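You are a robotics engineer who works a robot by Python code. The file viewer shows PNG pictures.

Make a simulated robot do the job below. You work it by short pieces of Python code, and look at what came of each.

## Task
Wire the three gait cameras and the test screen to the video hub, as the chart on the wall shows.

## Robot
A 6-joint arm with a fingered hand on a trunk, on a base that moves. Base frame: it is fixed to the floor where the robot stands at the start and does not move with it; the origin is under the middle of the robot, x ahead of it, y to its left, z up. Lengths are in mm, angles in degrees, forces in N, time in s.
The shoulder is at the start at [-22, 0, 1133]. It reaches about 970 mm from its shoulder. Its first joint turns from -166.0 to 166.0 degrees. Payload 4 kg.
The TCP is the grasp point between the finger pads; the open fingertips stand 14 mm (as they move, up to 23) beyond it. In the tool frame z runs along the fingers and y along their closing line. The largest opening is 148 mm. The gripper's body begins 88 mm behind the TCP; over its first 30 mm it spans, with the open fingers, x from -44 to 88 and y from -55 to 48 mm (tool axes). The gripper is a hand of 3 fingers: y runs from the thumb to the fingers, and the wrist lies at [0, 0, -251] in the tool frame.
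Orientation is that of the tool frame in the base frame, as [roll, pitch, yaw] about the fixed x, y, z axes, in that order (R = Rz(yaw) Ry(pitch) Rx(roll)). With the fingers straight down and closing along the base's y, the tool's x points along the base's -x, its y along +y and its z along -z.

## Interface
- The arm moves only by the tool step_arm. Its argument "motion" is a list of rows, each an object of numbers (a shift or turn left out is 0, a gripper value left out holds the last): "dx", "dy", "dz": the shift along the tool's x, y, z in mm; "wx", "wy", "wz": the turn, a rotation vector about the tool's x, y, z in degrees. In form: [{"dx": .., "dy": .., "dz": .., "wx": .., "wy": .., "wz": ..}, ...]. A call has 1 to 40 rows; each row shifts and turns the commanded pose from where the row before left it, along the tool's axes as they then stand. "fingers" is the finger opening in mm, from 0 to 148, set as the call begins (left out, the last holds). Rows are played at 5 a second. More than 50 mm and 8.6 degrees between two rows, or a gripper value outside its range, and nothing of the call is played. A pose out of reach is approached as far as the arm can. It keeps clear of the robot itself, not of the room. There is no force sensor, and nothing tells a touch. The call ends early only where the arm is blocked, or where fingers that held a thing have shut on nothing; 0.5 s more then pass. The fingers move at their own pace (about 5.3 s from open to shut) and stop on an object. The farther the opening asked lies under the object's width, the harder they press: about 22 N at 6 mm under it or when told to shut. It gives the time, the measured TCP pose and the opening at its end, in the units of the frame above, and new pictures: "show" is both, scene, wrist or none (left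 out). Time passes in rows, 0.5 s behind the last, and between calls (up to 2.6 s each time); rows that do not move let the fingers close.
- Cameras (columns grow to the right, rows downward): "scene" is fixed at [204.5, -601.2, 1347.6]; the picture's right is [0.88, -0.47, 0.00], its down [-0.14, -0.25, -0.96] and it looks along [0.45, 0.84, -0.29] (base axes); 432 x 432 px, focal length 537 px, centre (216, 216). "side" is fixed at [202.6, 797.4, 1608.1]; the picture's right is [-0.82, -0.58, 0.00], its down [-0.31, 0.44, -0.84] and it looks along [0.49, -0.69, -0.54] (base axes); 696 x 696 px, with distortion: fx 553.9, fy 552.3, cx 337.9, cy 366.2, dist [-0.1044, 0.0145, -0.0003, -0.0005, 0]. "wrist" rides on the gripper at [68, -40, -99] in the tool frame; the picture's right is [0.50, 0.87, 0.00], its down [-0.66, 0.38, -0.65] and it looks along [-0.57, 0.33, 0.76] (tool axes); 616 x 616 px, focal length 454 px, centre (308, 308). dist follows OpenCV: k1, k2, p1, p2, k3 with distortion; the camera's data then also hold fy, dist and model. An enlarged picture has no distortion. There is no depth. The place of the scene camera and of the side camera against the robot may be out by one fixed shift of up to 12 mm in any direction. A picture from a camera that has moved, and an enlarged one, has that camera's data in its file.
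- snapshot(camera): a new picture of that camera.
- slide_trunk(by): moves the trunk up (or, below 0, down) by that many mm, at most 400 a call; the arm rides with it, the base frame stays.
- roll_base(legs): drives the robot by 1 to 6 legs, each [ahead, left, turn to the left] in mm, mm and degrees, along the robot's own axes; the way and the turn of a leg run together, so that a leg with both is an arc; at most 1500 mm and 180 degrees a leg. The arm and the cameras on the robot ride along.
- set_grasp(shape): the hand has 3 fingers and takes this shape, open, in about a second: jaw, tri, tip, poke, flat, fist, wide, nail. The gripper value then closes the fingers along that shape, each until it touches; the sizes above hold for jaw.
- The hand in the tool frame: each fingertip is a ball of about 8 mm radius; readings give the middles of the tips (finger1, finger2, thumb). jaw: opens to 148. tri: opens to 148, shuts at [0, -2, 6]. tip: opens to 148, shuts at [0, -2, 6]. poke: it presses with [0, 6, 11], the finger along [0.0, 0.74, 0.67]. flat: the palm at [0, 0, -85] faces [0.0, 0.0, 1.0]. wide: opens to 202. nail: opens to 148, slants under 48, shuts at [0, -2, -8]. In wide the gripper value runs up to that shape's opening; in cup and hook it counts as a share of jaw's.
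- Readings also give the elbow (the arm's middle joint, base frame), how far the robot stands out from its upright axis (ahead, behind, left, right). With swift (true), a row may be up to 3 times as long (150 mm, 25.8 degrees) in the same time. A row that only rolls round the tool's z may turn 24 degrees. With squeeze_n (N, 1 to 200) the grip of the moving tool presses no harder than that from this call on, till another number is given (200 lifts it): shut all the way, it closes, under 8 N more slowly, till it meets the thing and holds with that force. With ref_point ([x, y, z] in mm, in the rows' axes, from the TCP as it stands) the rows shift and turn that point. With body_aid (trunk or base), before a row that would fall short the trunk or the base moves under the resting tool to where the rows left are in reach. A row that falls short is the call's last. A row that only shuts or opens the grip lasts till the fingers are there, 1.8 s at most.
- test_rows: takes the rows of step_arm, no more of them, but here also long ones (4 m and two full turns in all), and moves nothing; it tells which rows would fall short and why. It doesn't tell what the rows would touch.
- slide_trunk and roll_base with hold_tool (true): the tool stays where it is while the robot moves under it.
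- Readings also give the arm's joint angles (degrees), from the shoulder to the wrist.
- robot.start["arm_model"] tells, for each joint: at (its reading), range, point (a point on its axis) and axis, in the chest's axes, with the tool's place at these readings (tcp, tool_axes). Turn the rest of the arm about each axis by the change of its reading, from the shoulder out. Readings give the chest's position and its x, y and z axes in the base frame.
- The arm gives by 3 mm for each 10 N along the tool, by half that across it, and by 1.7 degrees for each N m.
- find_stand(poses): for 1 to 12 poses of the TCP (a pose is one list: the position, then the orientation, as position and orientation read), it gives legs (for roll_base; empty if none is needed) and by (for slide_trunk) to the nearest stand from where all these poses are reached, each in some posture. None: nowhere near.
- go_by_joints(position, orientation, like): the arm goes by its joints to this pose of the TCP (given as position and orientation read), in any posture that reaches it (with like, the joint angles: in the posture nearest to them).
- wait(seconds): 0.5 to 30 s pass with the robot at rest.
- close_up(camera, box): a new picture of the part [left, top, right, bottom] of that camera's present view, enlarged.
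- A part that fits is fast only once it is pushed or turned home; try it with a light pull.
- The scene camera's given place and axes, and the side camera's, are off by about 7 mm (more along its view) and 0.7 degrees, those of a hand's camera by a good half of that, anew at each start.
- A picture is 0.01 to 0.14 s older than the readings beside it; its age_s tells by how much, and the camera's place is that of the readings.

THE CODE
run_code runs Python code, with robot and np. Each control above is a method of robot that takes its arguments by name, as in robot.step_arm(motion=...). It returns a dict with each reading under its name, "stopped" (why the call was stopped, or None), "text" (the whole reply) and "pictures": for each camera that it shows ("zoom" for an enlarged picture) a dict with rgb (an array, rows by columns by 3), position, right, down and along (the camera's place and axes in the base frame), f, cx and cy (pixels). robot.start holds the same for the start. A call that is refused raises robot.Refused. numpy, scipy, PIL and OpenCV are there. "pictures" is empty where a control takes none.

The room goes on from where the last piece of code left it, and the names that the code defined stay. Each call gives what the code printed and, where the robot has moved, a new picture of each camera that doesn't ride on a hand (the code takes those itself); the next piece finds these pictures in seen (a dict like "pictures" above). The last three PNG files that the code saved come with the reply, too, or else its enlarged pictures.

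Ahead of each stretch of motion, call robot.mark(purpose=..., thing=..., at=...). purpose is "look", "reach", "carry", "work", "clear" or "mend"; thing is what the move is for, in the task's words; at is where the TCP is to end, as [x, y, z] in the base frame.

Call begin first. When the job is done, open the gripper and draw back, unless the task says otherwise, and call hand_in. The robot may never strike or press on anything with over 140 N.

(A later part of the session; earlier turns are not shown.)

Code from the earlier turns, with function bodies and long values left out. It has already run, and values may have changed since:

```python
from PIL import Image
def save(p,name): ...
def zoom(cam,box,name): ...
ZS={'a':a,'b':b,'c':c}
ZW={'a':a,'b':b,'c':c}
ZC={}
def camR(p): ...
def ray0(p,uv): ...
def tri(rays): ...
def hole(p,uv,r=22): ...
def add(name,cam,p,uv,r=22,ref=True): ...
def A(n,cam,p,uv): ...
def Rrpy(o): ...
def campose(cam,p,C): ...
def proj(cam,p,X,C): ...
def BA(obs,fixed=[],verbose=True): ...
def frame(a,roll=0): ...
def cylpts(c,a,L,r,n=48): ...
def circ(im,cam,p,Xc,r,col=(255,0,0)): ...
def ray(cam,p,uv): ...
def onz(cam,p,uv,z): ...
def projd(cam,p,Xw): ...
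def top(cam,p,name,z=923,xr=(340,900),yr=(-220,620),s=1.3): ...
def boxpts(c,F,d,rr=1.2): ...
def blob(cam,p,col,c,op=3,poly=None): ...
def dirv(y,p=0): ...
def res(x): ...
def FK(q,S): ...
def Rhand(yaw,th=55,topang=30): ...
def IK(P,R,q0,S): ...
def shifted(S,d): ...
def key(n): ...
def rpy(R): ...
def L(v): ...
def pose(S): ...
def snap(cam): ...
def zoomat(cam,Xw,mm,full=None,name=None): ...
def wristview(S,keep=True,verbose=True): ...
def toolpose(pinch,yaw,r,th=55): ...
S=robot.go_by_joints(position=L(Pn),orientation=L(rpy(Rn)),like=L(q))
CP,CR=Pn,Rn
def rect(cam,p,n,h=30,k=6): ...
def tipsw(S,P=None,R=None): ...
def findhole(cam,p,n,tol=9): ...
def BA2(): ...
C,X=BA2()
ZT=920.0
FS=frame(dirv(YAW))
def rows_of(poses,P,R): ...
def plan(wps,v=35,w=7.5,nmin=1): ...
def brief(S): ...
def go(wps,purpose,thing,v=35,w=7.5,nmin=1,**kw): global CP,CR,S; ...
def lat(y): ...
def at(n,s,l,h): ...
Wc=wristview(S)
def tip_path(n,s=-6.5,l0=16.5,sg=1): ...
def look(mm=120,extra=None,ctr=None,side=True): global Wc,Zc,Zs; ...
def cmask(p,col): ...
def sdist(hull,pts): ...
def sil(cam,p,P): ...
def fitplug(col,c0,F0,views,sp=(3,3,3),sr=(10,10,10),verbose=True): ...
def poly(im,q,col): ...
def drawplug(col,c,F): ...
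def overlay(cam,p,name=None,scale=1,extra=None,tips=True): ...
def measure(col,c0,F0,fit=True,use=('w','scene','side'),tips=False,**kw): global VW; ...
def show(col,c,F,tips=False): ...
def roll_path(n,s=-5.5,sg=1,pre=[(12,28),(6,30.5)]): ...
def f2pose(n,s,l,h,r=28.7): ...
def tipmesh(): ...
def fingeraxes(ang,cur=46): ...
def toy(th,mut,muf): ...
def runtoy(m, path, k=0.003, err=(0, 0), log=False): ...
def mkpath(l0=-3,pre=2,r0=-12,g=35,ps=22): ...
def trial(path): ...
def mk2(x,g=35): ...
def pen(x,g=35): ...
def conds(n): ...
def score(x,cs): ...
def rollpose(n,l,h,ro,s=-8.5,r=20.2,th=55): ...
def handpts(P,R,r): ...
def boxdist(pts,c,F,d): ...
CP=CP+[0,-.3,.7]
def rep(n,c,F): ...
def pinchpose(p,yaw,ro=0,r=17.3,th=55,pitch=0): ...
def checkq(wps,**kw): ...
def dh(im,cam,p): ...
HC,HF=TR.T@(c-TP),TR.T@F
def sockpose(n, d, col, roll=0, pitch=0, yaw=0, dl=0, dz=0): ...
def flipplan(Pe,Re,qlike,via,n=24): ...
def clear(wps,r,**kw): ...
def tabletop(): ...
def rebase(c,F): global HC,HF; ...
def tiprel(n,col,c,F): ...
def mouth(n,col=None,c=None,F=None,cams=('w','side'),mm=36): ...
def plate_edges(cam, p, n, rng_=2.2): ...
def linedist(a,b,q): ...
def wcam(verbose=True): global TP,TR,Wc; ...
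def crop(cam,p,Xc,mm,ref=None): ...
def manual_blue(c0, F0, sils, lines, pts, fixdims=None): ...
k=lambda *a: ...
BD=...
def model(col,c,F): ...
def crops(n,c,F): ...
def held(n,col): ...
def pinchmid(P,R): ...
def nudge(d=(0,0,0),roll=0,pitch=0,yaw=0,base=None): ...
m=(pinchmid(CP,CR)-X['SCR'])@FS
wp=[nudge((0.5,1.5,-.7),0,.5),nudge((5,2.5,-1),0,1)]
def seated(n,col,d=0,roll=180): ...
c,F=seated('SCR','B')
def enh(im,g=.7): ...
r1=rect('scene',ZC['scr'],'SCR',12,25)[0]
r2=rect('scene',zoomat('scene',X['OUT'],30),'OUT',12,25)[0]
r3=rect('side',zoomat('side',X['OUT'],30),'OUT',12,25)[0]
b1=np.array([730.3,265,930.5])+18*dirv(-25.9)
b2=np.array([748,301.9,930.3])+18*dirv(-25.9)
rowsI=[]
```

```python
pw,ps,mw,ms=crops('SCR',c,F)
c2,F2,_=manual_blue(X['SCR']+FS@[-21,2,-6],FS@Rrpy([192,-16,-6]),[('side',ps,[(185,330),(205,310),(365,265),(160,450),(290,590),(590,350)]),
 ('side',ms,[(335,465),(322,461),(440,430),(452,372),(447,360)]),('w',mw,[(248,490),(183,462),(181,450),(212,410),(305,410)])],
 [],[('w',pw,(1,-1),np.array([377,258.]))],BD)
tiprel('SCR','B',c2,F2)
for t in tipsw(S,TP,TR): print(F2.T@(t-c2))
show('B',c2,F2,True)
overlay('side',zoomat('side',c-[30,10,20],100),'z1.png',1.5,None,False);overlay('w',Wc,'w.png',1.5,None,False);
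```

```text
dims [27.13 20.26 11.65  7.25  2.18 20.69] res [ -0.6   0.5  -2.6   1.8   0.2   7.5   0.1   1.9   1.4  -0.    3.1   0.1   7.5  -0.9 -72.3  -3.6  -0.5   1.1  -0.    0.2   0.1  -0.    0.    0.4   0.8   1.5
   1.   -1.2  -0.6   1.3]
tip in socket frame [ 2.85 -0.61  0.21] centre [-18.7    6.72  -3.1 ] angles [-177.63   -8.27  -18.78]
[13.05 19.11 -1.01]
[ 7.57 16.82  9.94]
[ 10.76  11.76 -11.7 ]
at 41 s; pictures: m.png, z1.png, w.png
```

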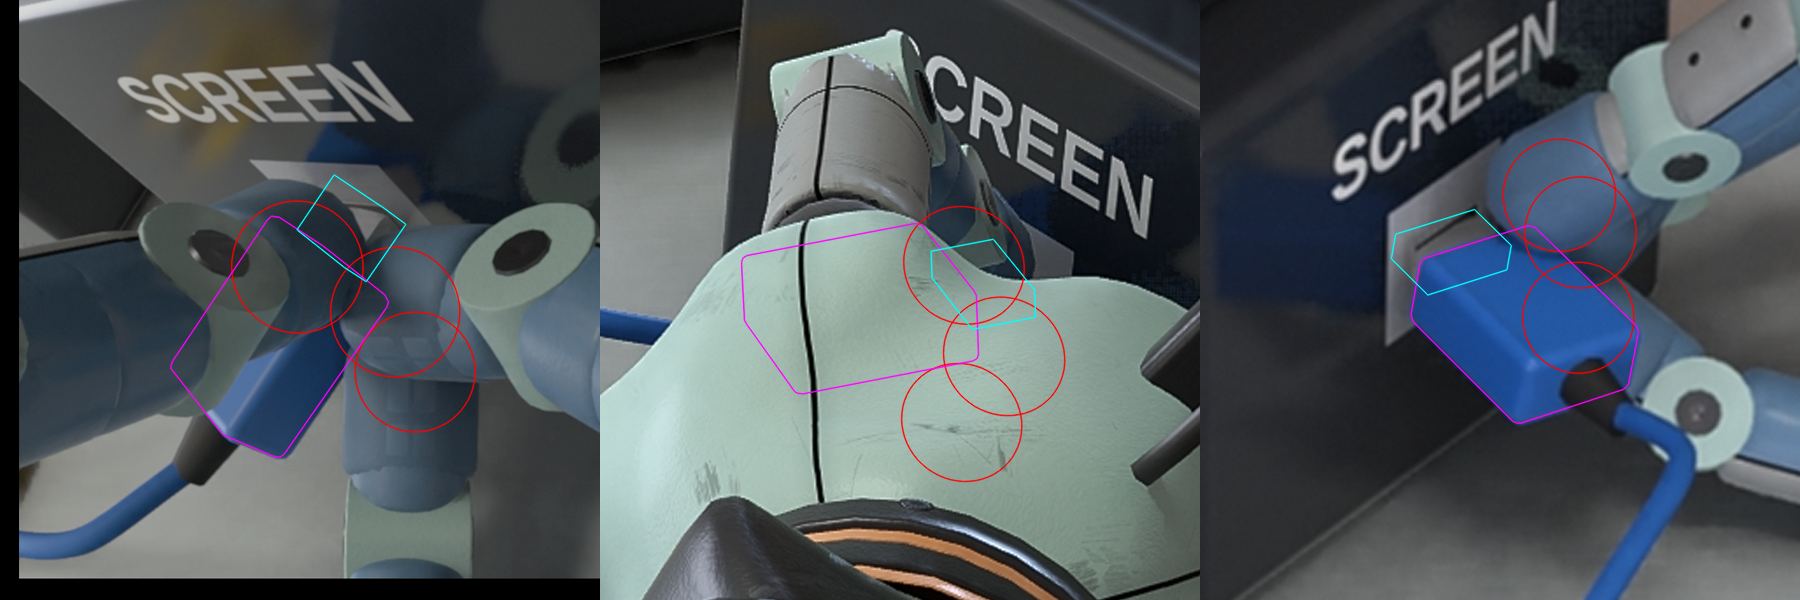

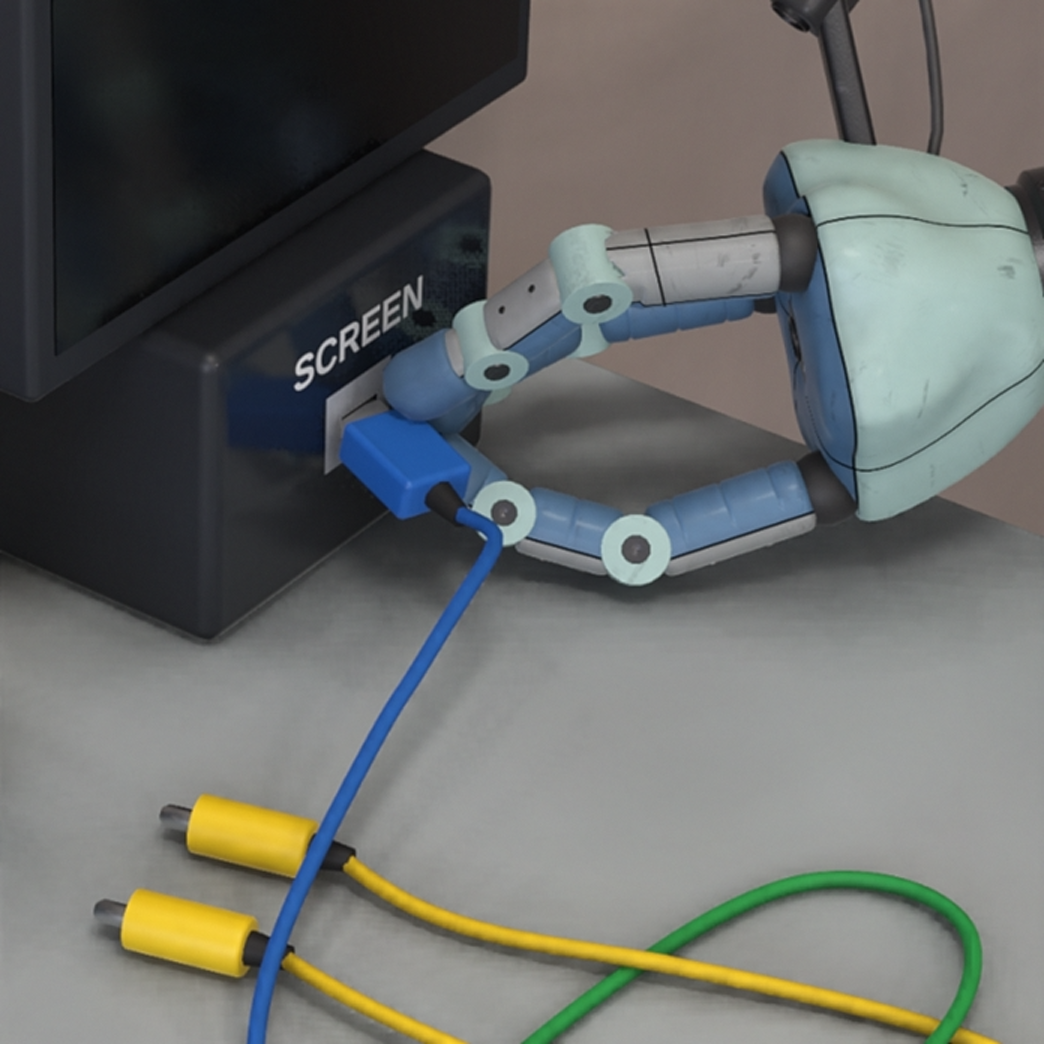

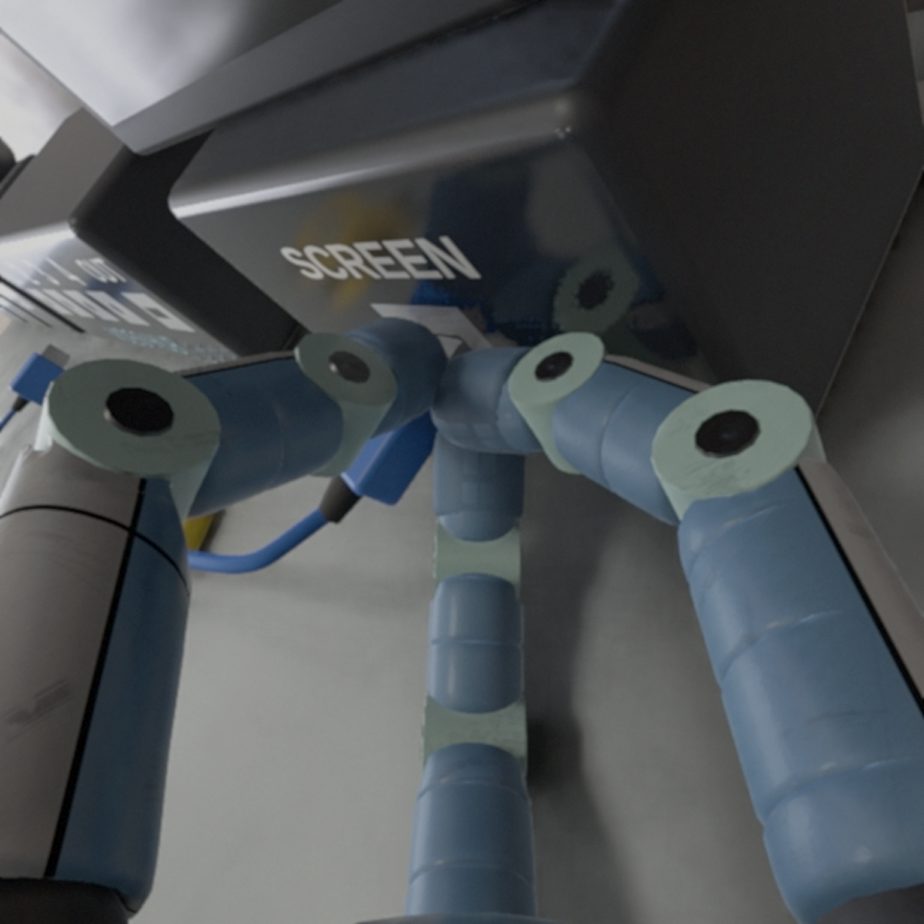

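```python
wp=[nudge((-8,-9,0),-2,1),nudge((-20,-24,10),-12,4)]
clear(wp,[20,20,20],v=4);checkq(wp,v=4)
go(wp,'mend','blue lead plug',v=4,w=3,fingers=36)
wcam();overlay('w',Wc,'w.png',1.5,None,False)
overlay('side',zoomat('side',c-[30,0,20],100),'z1.png',1.5,None,False);
```

```text
min finger height, finger-panel, cam height, cam-panel, wrist height [  7.99  -1.98 121.1   47.02  86.93]
n 10 q end [41. 70. 42. 79. 73. 36.] min [39. 70. 33. 79. 73. 36.] max [41. 79. 42. 89. 78. 40.] min|J6| 73.0
t 43.7 stop None pos [ 734.8 -126.3  970. ] err [-0.57 -0.65 -0.48] [-0.05 -0.04 -0.2 ] gap 37.0 tips [[29.4, 14.9, 8.5], [-22.5, 12.9, 7.0], [0.2, -26.7, 5.4]] q [40.9, 70.5, 0.0, 41.2, 78.8, 73.2, 36.2]
holes ['OUT'] edges [('OUT', 9), ('SCR', 18)] d [-0.1  -0.78  0.38  0.06  0.1   0.06] maxres 1.3 true-cmd [-1.2  -0.16 -0.17] [-0.   -0.09 -0.25]
at 44 s; pictures: scene, side, w.png, z1.png
```

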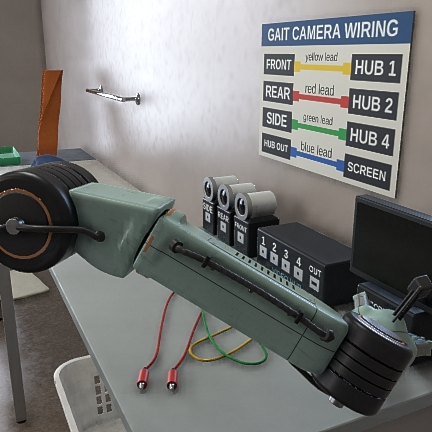

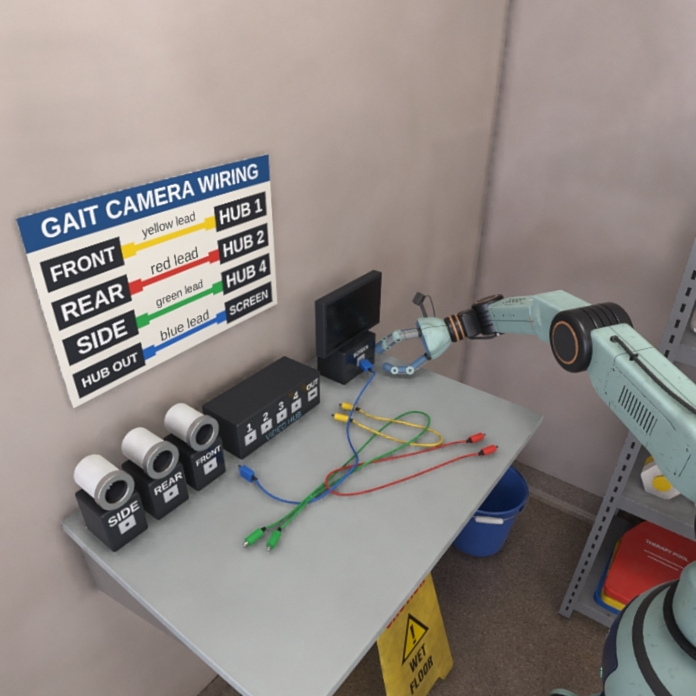

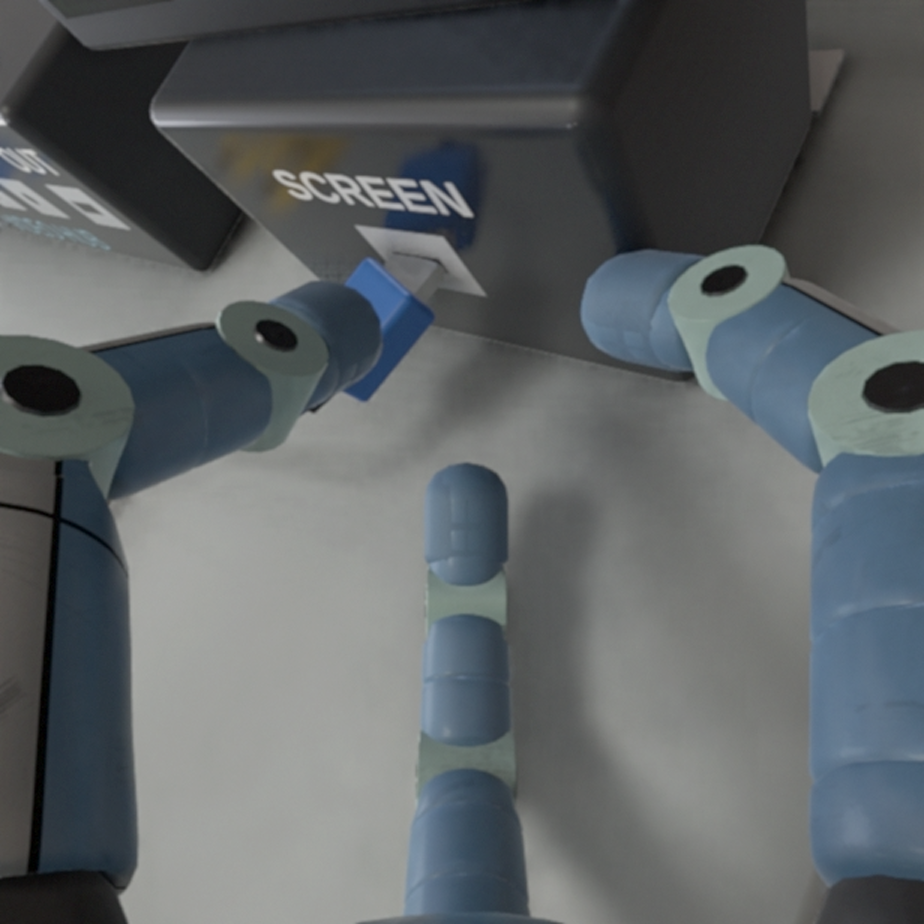

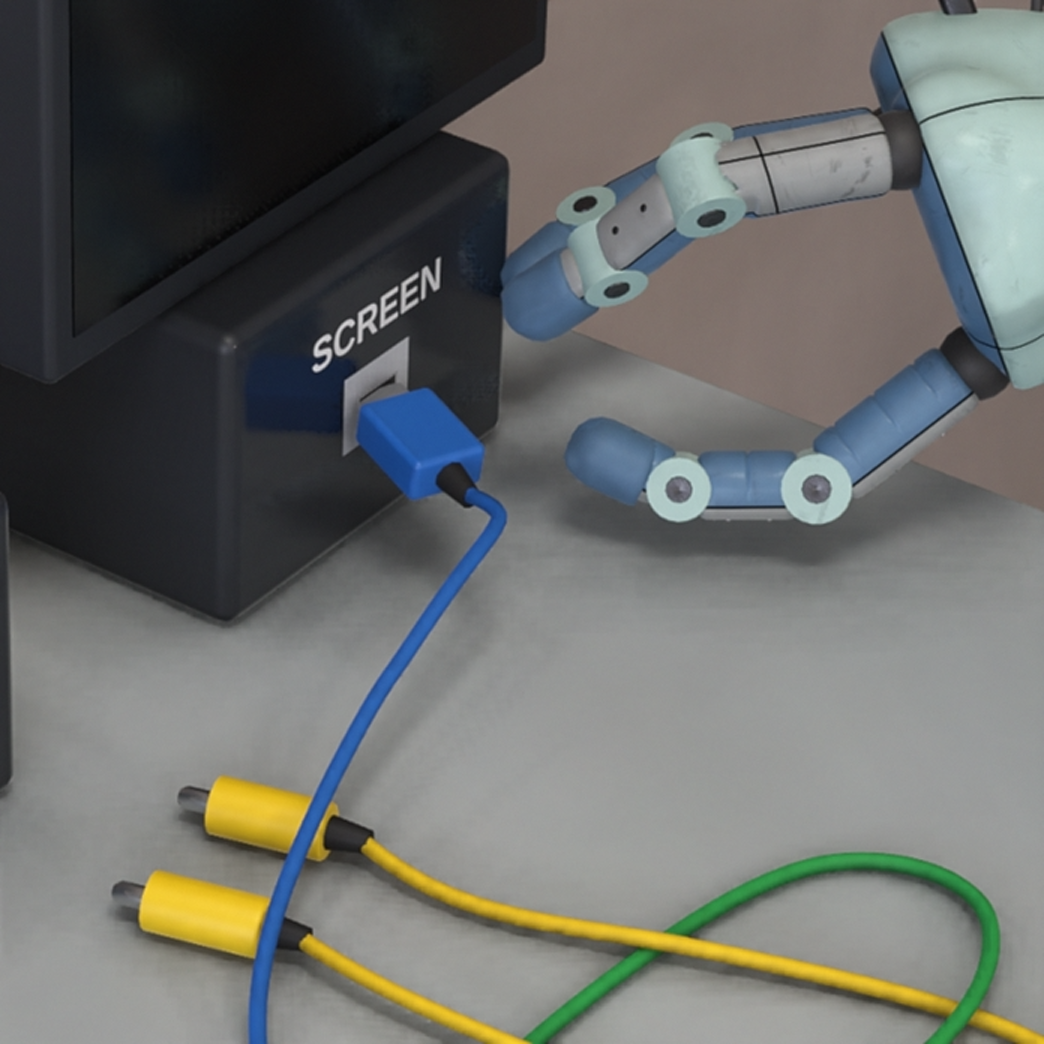

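```python
c,F=measure('B',c2,F2,use=('w','side'),sp=(2,2,2),sr=(8,8,8));tiprel('SCR','B',c,F)
ro,pi,yw=rpy(F)
for th in(62,66,70):
  for yy in(yw,yw+6):
    pm=c-12*F[:,0]
    wp=[pinchpose(pm+[-22,-18,35],yy+8,35,25,th-6),pinchpose(pm+[-8,2,26],yy,3,25,th),pinchpose(pm,yy,0,25,th)]
    print(th,yy);checkq(wp,v=10);clear(wp,[25,25,25],v=10)
```

```text
holes ['H4', 'OUT'] edges [('OUT', 9), ('SCR', 18)] d [-0.14 -0.78  0.38  0.06  0.11  0.06] maxres 1.3 true-cmd [-1.21 -0.16 -0.16] [-0.01 -0.09 -0.25]
plug [753.46 -79.26 957.27] roll,pitch(down+),yaw [-179.78   -7.18  -25.37] [('w', 218, 117), ('side', 226, 172)]
tip in socket frame [ 2.21 -1.04  0.18] centre [-18.83   7.8   -2.69] angles [-179.78   -7.18  -22.8 ]
62 -25.365760090379062
n 18 q end [  18.   43.   95.  193.   27. -126.] min [  18.   38.   45.   79.   25. -126.] max [ 41.  69.  98. 193.  72.  33.] min|J6| 25.0
min finger height, finger-panel, cam height, cam-panel, wrist height [ 22.98  13.58 131.11  62.13 146.65]
62 -19.365760090379062
n 18 q end [  20.   43.   95.  176.   27. -114.] min [  20.   39.   44.   79.   26. -114.] max [ 41.  69.  98. 176.  72.  33.] min|J6| 26.0
min finger height, finger-panel, cam height, cam-panel, wrist height [ 22.96  12.95 131.11  61.89 146.47]
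66 -25.365760090379062
n 18 q end [  18.   44.   97.  191.   33. -124.] min [  18.   39.   45.   80.   31. -124.] max [ 41.  69. 100. 191.  72.  33.] min|J6| 31.0
min finger height, finger-panel, cam height, cam-panel, wrist height [ 22.93  15.21 126.09  62.48 146.32]
66 -19.365760090379062
n 18 q end [  20.   44.   97.  177.   34. -115.] min [  20.   39.   45.   80.   32. -115.] max [ 41.  69. 100. 177.  72.  33.] min|J6| 32.0
min finger height, finger-panel, cam height, cam-panel, wrist height [ 22.91  15.09 126.09  62.24 146.15]
70 -25.365760090379062
n 19 q end [  18.   45.   98.  191.   40. -123.] min [  18.   40.   45.   80.   38. -123.] max [ 41.  69. 102. 191.  72.  33.] min|J6| 38.0
min finger height, finger-panel, cam height, cam-panel, wrist height [ 22.81  15.21 120.64  62.6  135.42]
70 -19.365760090379062
n 18 q end [  20.   45.   98.  178.   40. -116.] min [  20.   41.   45.   80.   38. -116.] max [ 41.  69. 101. 178.  72.  33.] min|J6| 38.0
min finger height, finger-panel, cam height, cam-panel, wrist height [ 22.86  15.17 120.64  62.57 135.42]
at 44 s; pictures: m.png
```

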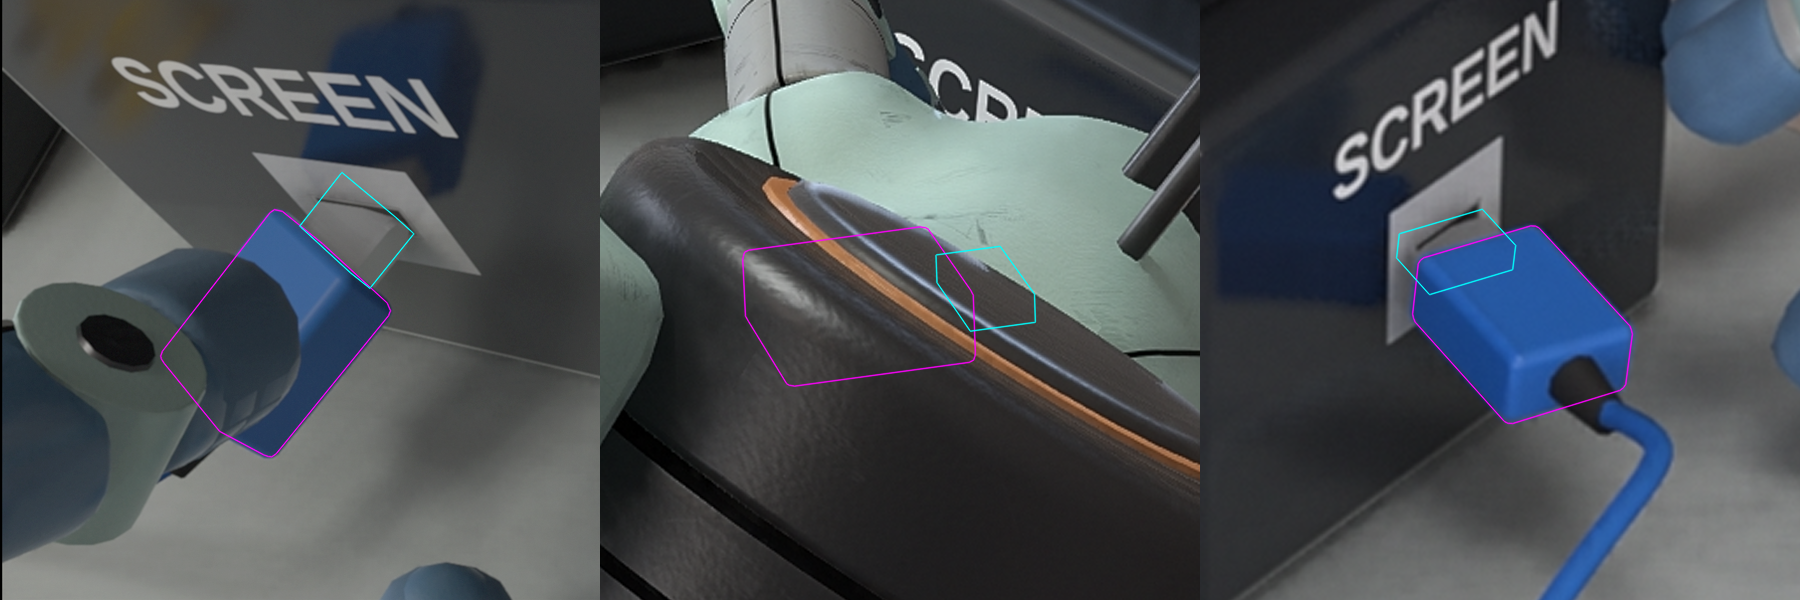

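```python
yy=-22;pm=c-11.5*F[:,0]
Pe,Re=pinchpose(pm+[-4,1,22],yy,0,25,64)
wp=flipplan(Pe,Re,[18,40,0,97,5,-31,58],[[722,-108,1003]])
checkq(wp,v=12,w=7);clear(wp,[26,26,26],v=12,w=7)
out,rows=plan(wp,12,7);dm=min(boxdist(handpts(P,R,26),c,F,(27,20,11.5)) for P,R in out);print('to plug',dm)
r=robot.test_rows(motion=rows)['text'];print(r)
if dm>13 and r.startswith('every'):
    go(wp,'mend','blue lead plug',v=12,w=7)
    c,F=measure('B',c,F,use=('w','side','scene'),sp=(2,2,2),sr=(8,8,8),tips=True);tiprel('SCR','B',c,F)
```

```text
n 14 q end [   19.    40.    98. -1077.   -29.  1141.] min [   19.    37.    44. -1077.   -29.    36.] max [  41.   69.   98.   78.   72. 1141.] min|J6| 0.0
min finger height, finger-panel, cam height, cam-panel, wrist height [ 23.19  14.37 150.72  50.4  151.6 ]
to plug 20.06196044896928
every row is in reach
fingertips at the last pose, as now bent (base frame): [[759.0, -80.0, 1017.0], [730.0, -95.0, 977.0], [747.0, -53.0, 977.0]]
t 47.2 stop None pos [738.9 -72.9 991.8] err [-0.33  0.5   0.1 ] [ 0.16 -0.13  0.1 ] gap 36.6 tips [[22.3, 13.1, 6.0], [-22.5, 12.9, 7.0], [0.2, -26.7, 5.4]] q [19.4, 40.2, 0.0, 97.5, 2.7, -28.4, 61.0]
holes [] edges [('SCR', 15)] d [ 0.56  0.5  -0.09 -0.01 -0.    0.02] maxres 1.3 true-cmd [-0.92  0.51 -0.7 ] [ 0.07 -0.08  0.03]
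plug [753.53 -79.09 957.28] roll,pitch(down+),yaw [-178.64   -6.89  -25.04] [('w', 211, 122), ('scene', 157, 90), ('side', 140, 73)]
tip in socket frame [ 2.33 -0.76  0.07] centre [-18.77   7.97  -2.69] angles [-178.64   -6.89  -22.47]
at 47 s; pictures: scene, side, m.png
```

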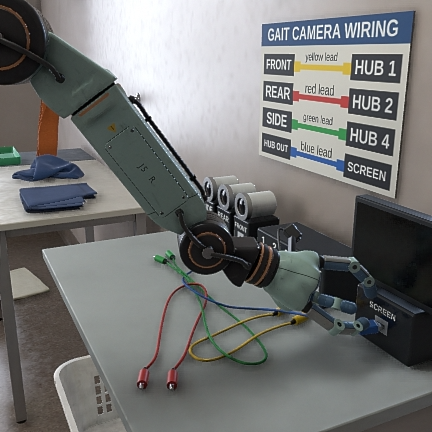

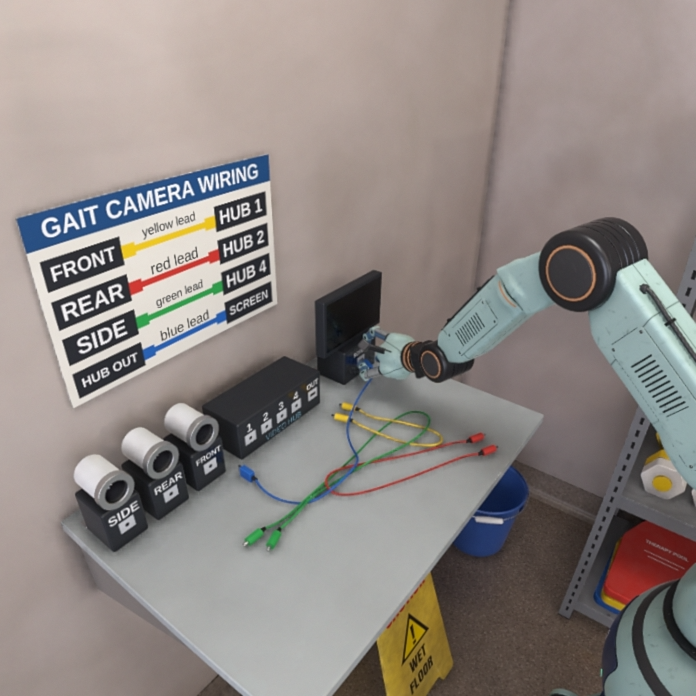

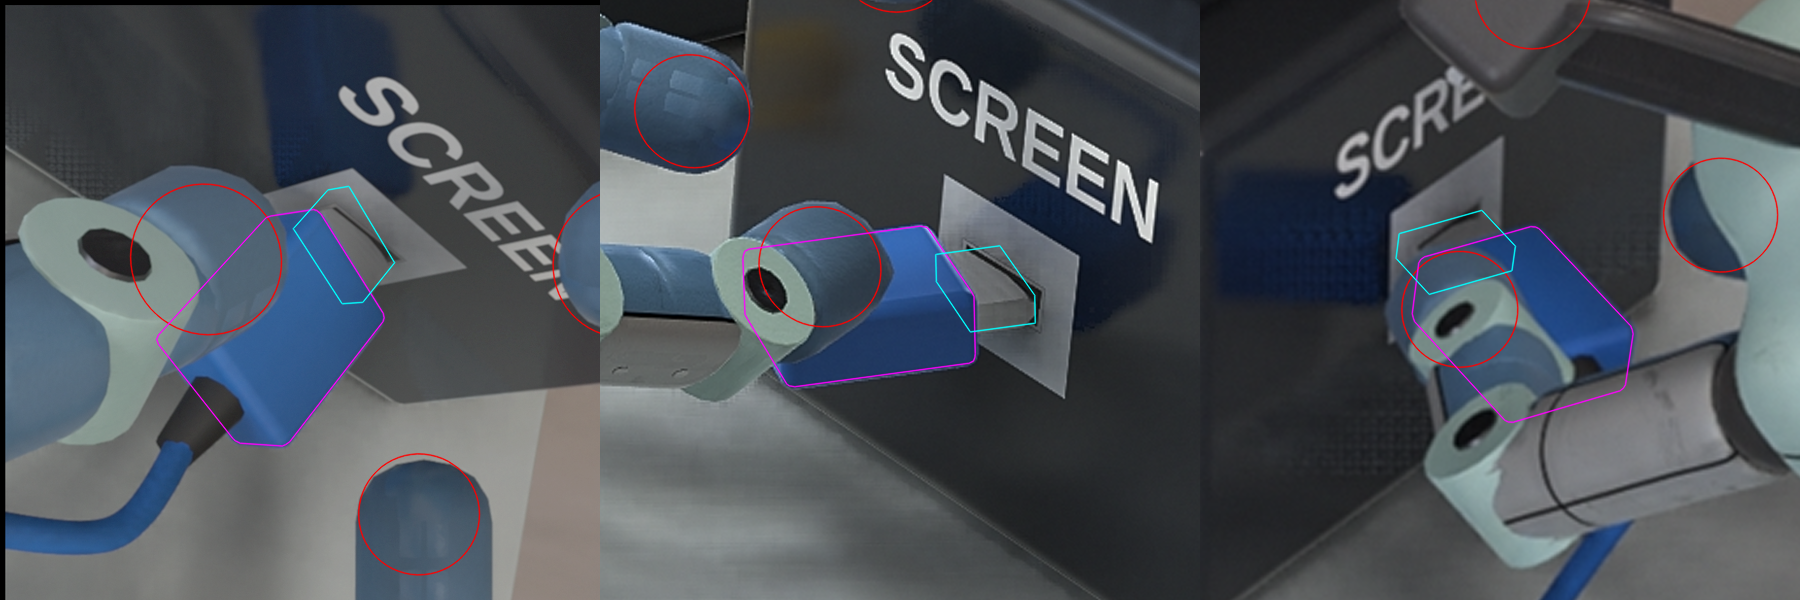

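```python
CP=CP+[-.7,.4,-.4]
pm=c-10*F[:,0]+[0,0,.5]
go([pinchpose(pm,-23.5,0,18.5,63)],'reach','blue lead plug',v=7,fingers=33)
def grip(f,thing,purpose='reach',**kw):
    global S
    robot.mark(purpose=purpose,thing=thing,at=L(CP));S=robot.step_arm(motion=[{'dx':0}],fingers=f,**kw);brief(S)
grip(17,'blue lead plug',squeeze_n=16)
c,F=measure('B',c,F,use=('w','side','scene'),sp=(1.5,1.5,1.5),sr=(5,5,5),tips=True);tiprel('SCR','B',c,F)
for t in tipsw(S,TP,TR): print(F.T@(t-c))
```

```text
t 48.6 stop None pos [743.5 -73.4 966.6] err [ 0.01  1.03 -0.94] [ 0.12 -0.28 -0.05] gap 31.9 tips [[21.0, 12.5, 5.8], [-20.6, 12.2, 6.8], [0.0, -24.3, 5.9]] q [18.5, 43.5, 0.0, 95.1, 7.4, -28.5, 58.0]
t 49.7 stop None pos [743.7 -73.6 967.4] err [ 0.21  0.83 -0.14] [ 0.24 -0.1  -0.02] gap 17.9 tips [[5.1, 2.9, 1.1], [-14.1, 12.1, 5.8], [-0.1, -16.8, 5.2]] q [18.5, 43.4, 0.0, 95.2, 7.5, -28.4, 58.0]
holes [] edges [('SCR', 12)] d [ 0.02  0.39  0.05 -0.02 -0.08 -0.03] maxres 0.8 true-cmd [ 0.02  0.99 -0.63] [ 0.17 -0.12 -0.07]
plug [752.79 -79.83 959.32] roll,pitch(down+),yaw [179.87  -2.51 -21.29] [('w', 240, 93), ('scene', 212, 75), ('side', 248, 47)]
tip in socket frame [ 2.29 -0.18  0.36] centre [-19.47   7.2   -0.65] angles [179.87  -2.51 -18.72]
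[ -6.78  -2.43 -12.64]
[-9.31 15.    0.21]
[ -9.69 -17.07   1.81]
at 50 s; pictures: scene, side, m.png
```

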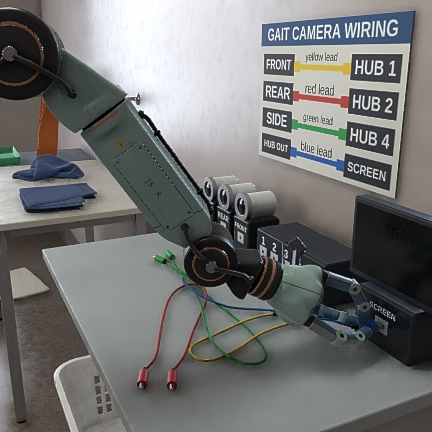

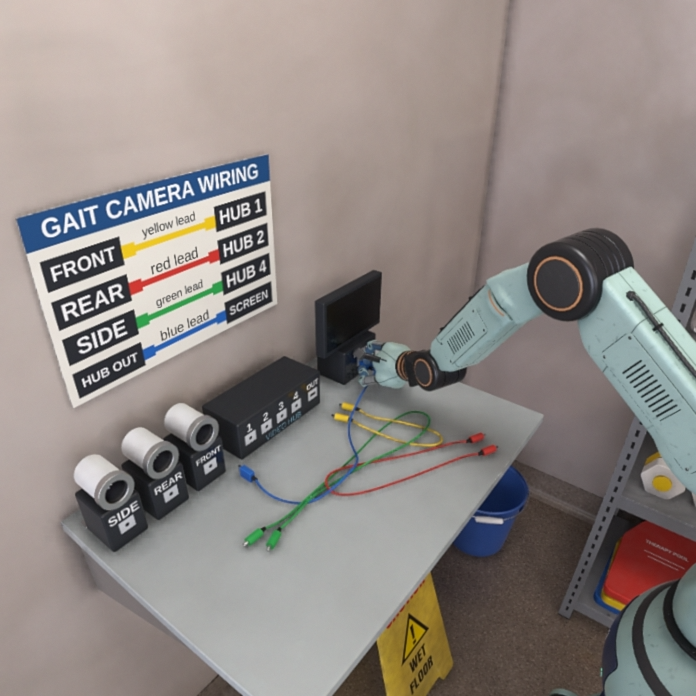

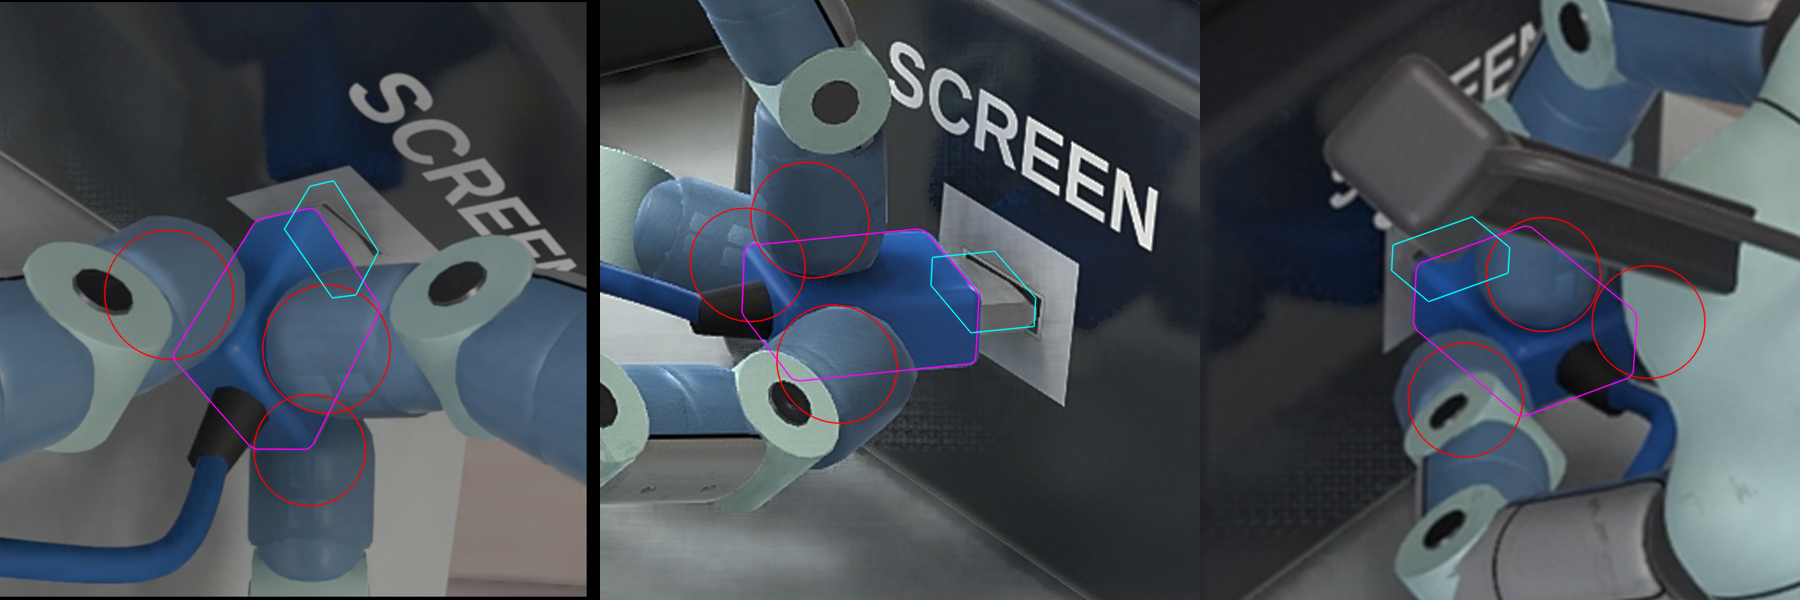

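```python
rebase(c,F)
go([sockpose('SCR',2.3,'B',180,-1,-9),sockpose('SCR',3,'B',180,0,0)],'work','blue lead plug into SCREEN',v=5,w=6)
c,F=measure('B',CP+CR@HC,CR@HF,sp=(1.5,1.5,1.5),sr=(5,5,5));tiprel('SCR','B',c,F)
for t in tipsw(S,TP,TR): print(F.T@(t-c))
mouth('SCR',cams=('w','scene'))
```

```text
t 51.0 stop None pos [741.5 -84.6 968.4] err [-0.27  0.31 -0.25] [0.11 0.01 0.17] gap 17.4 tips [[13.4, 8.4, 5.2], [-15.1, 11.1, 7.5], [0.3, -17.3, 6.7]] q [27.2, 44.5, 0.0, 90.9, -46.6, -29.6, 94.2]
holes [] edges [('SCR', 9)] d [ 0.12  0.15  0.01 -0.01  0.02 -0.04] maxres 1.3 true-cmd [-0.76 -0.47 -0.34] [ 0.12 -0.    0.1 ]
plug [750.82 -86.98 959.36] roll,pitch(down+),yaw [179.41  -1.    -2.56] [('w', 219, 122), ('scene', 200, 96), ('side', 221, 113)]
tip in socket frame [ 1.87 -0.03 -0.21] centre [-21.12  -0.03  -0.61] angles [179.41  -1.     0.01]
[  2.75   0.11 -20.1 ]
[-7.72 16.06  1.36]
[ -7.65 -16.26   1.31]
at 51 s; pictures: scene, side, m.png, t.png
```

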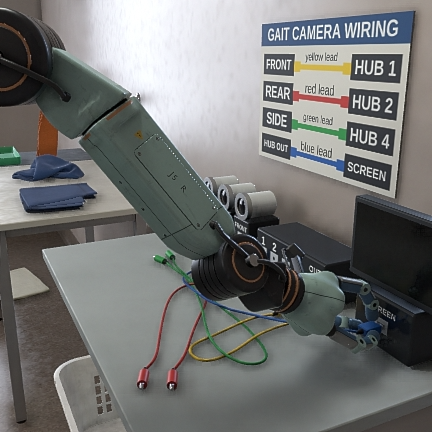

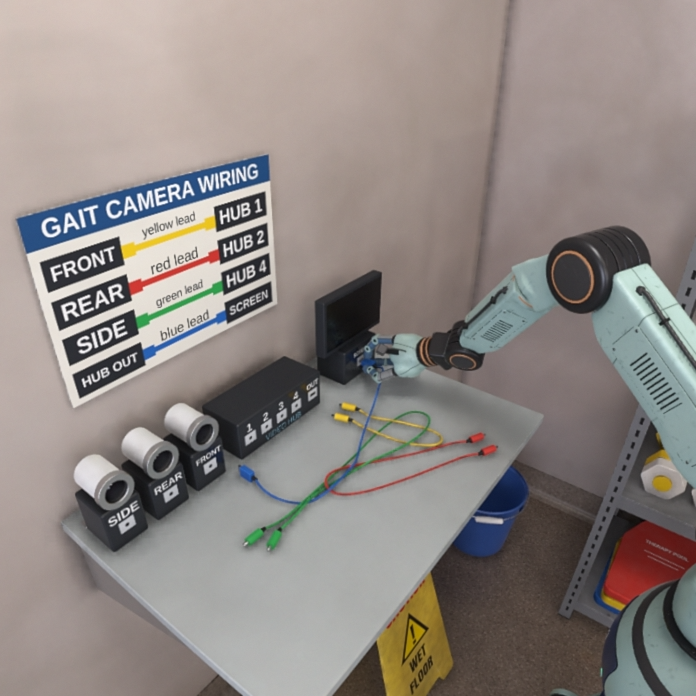

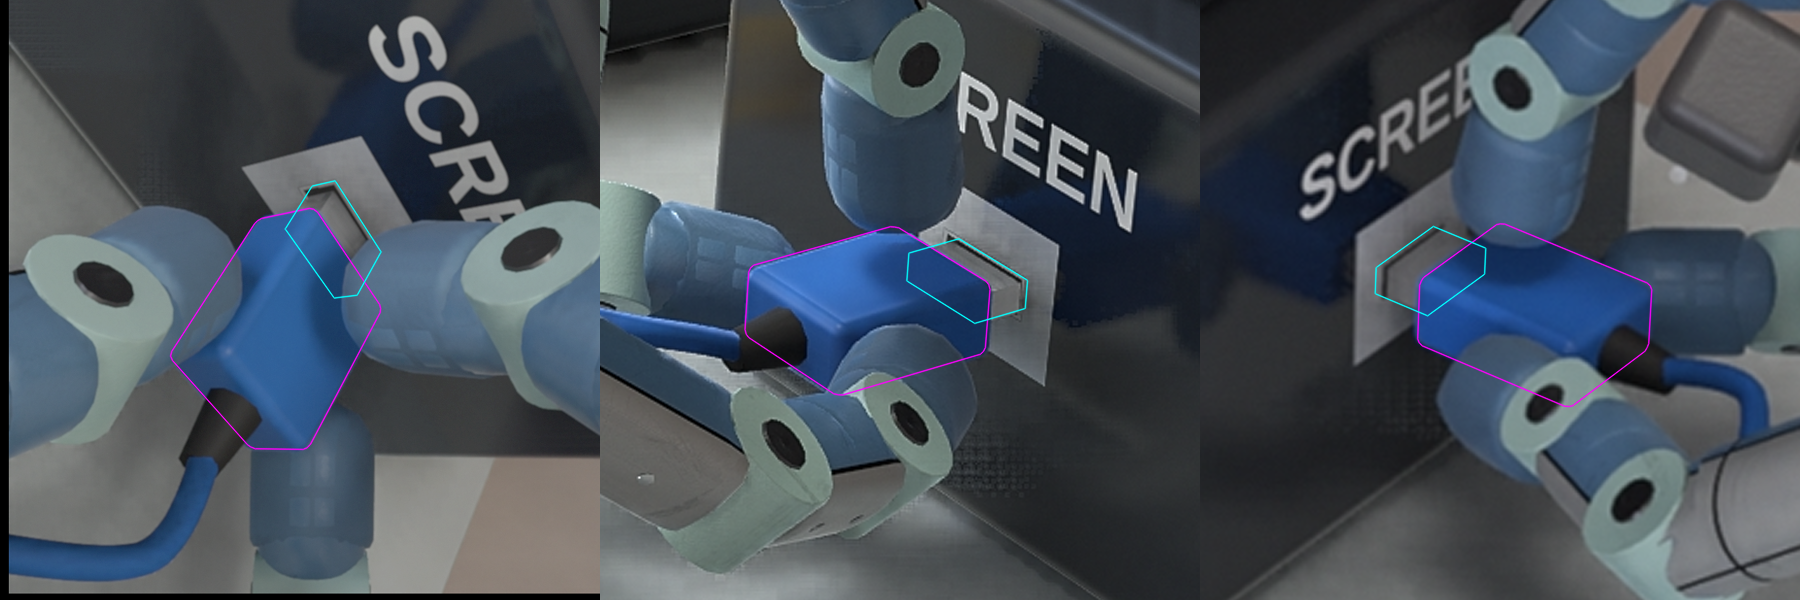

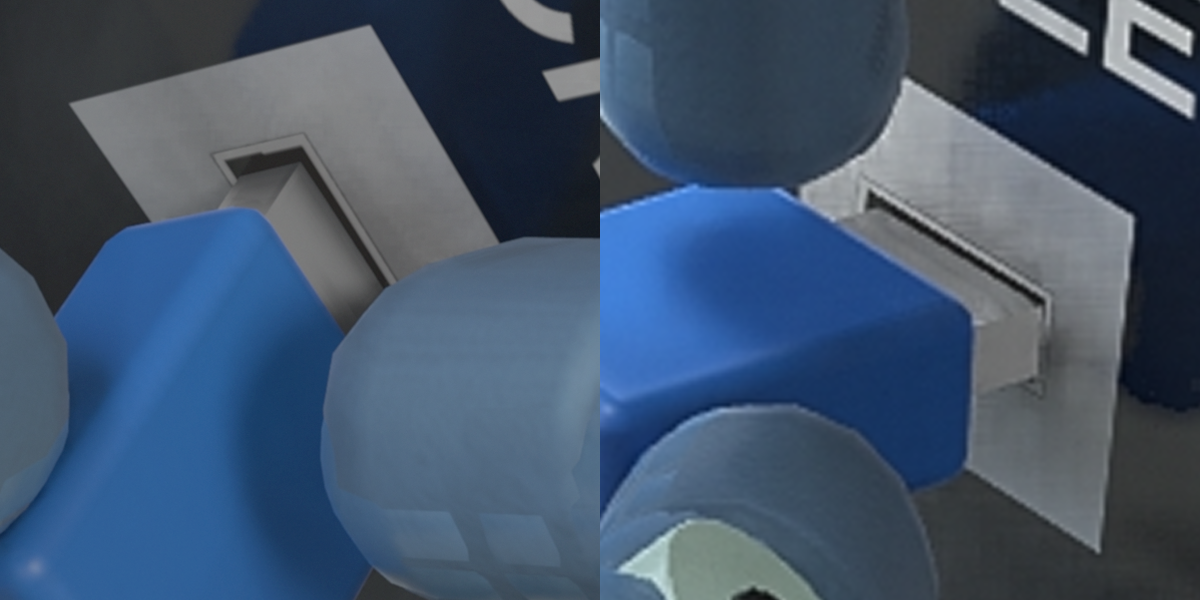

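```python
rebase(c,F)
go([sockpose('SCR',2.5,'B',180,0,0),sockpose('SCR',11.5,'B',180,0,0)],'work','blue lead plug into SCREEN',v=2,nmin=7,fingers=8,squeeze_n=22)
c,F=measure('B',X['SCR']-16*FS[:,0],frame(FS[:,0],180),sp=(4,1,1),sr=(5,5,5));tiprel('SCR','B',c,F)
for t in tipsw(S,TP,TR): print(F.T@(t-c))
mouth('SCR',cams=('w','scene','side'))
```

```text
t 52.7 stop None pos [745.1 -84.7 969.3] err [-6.44  0.71 -0.13] [ 0.02 -0.02 -0.02] gap 16.4 tips [[4.3, 2.9, -0.3], [-12.7, 11.4, 6.5], [-0.7, -14.4, 4.5]] q [26.9, 44.8, 0.0, 89.0, -50.1, -27.6, 98.4]
holes [] edges [('SCR', 5)] d [-0.9   0.3  -0.05 -0.   -0.07  0.04] maxres 1.5 true-cmd [-5.98  0.26  0.41] [ 0.01  0.05 -0.03]
plug [753.73 -87.4  961.23] roll,pitch(down+),yaw [179.24   3.63  -1.1 ] [('w', 242, 91), ('scene', 234, 62), ('side', 239, 86)]
tip in socket frame [ 4.75  0.27 -0.19] centre [-18.19  -0.32   1.26] angles [179.24   3.63   1.47]
[ -6.7   -1.36 -12.85]
[-6.39 14.21  0.  ]
[ -7.49 -14.29   0.55]
at 53 s; pictures: scene, side, m.png, t.png
```

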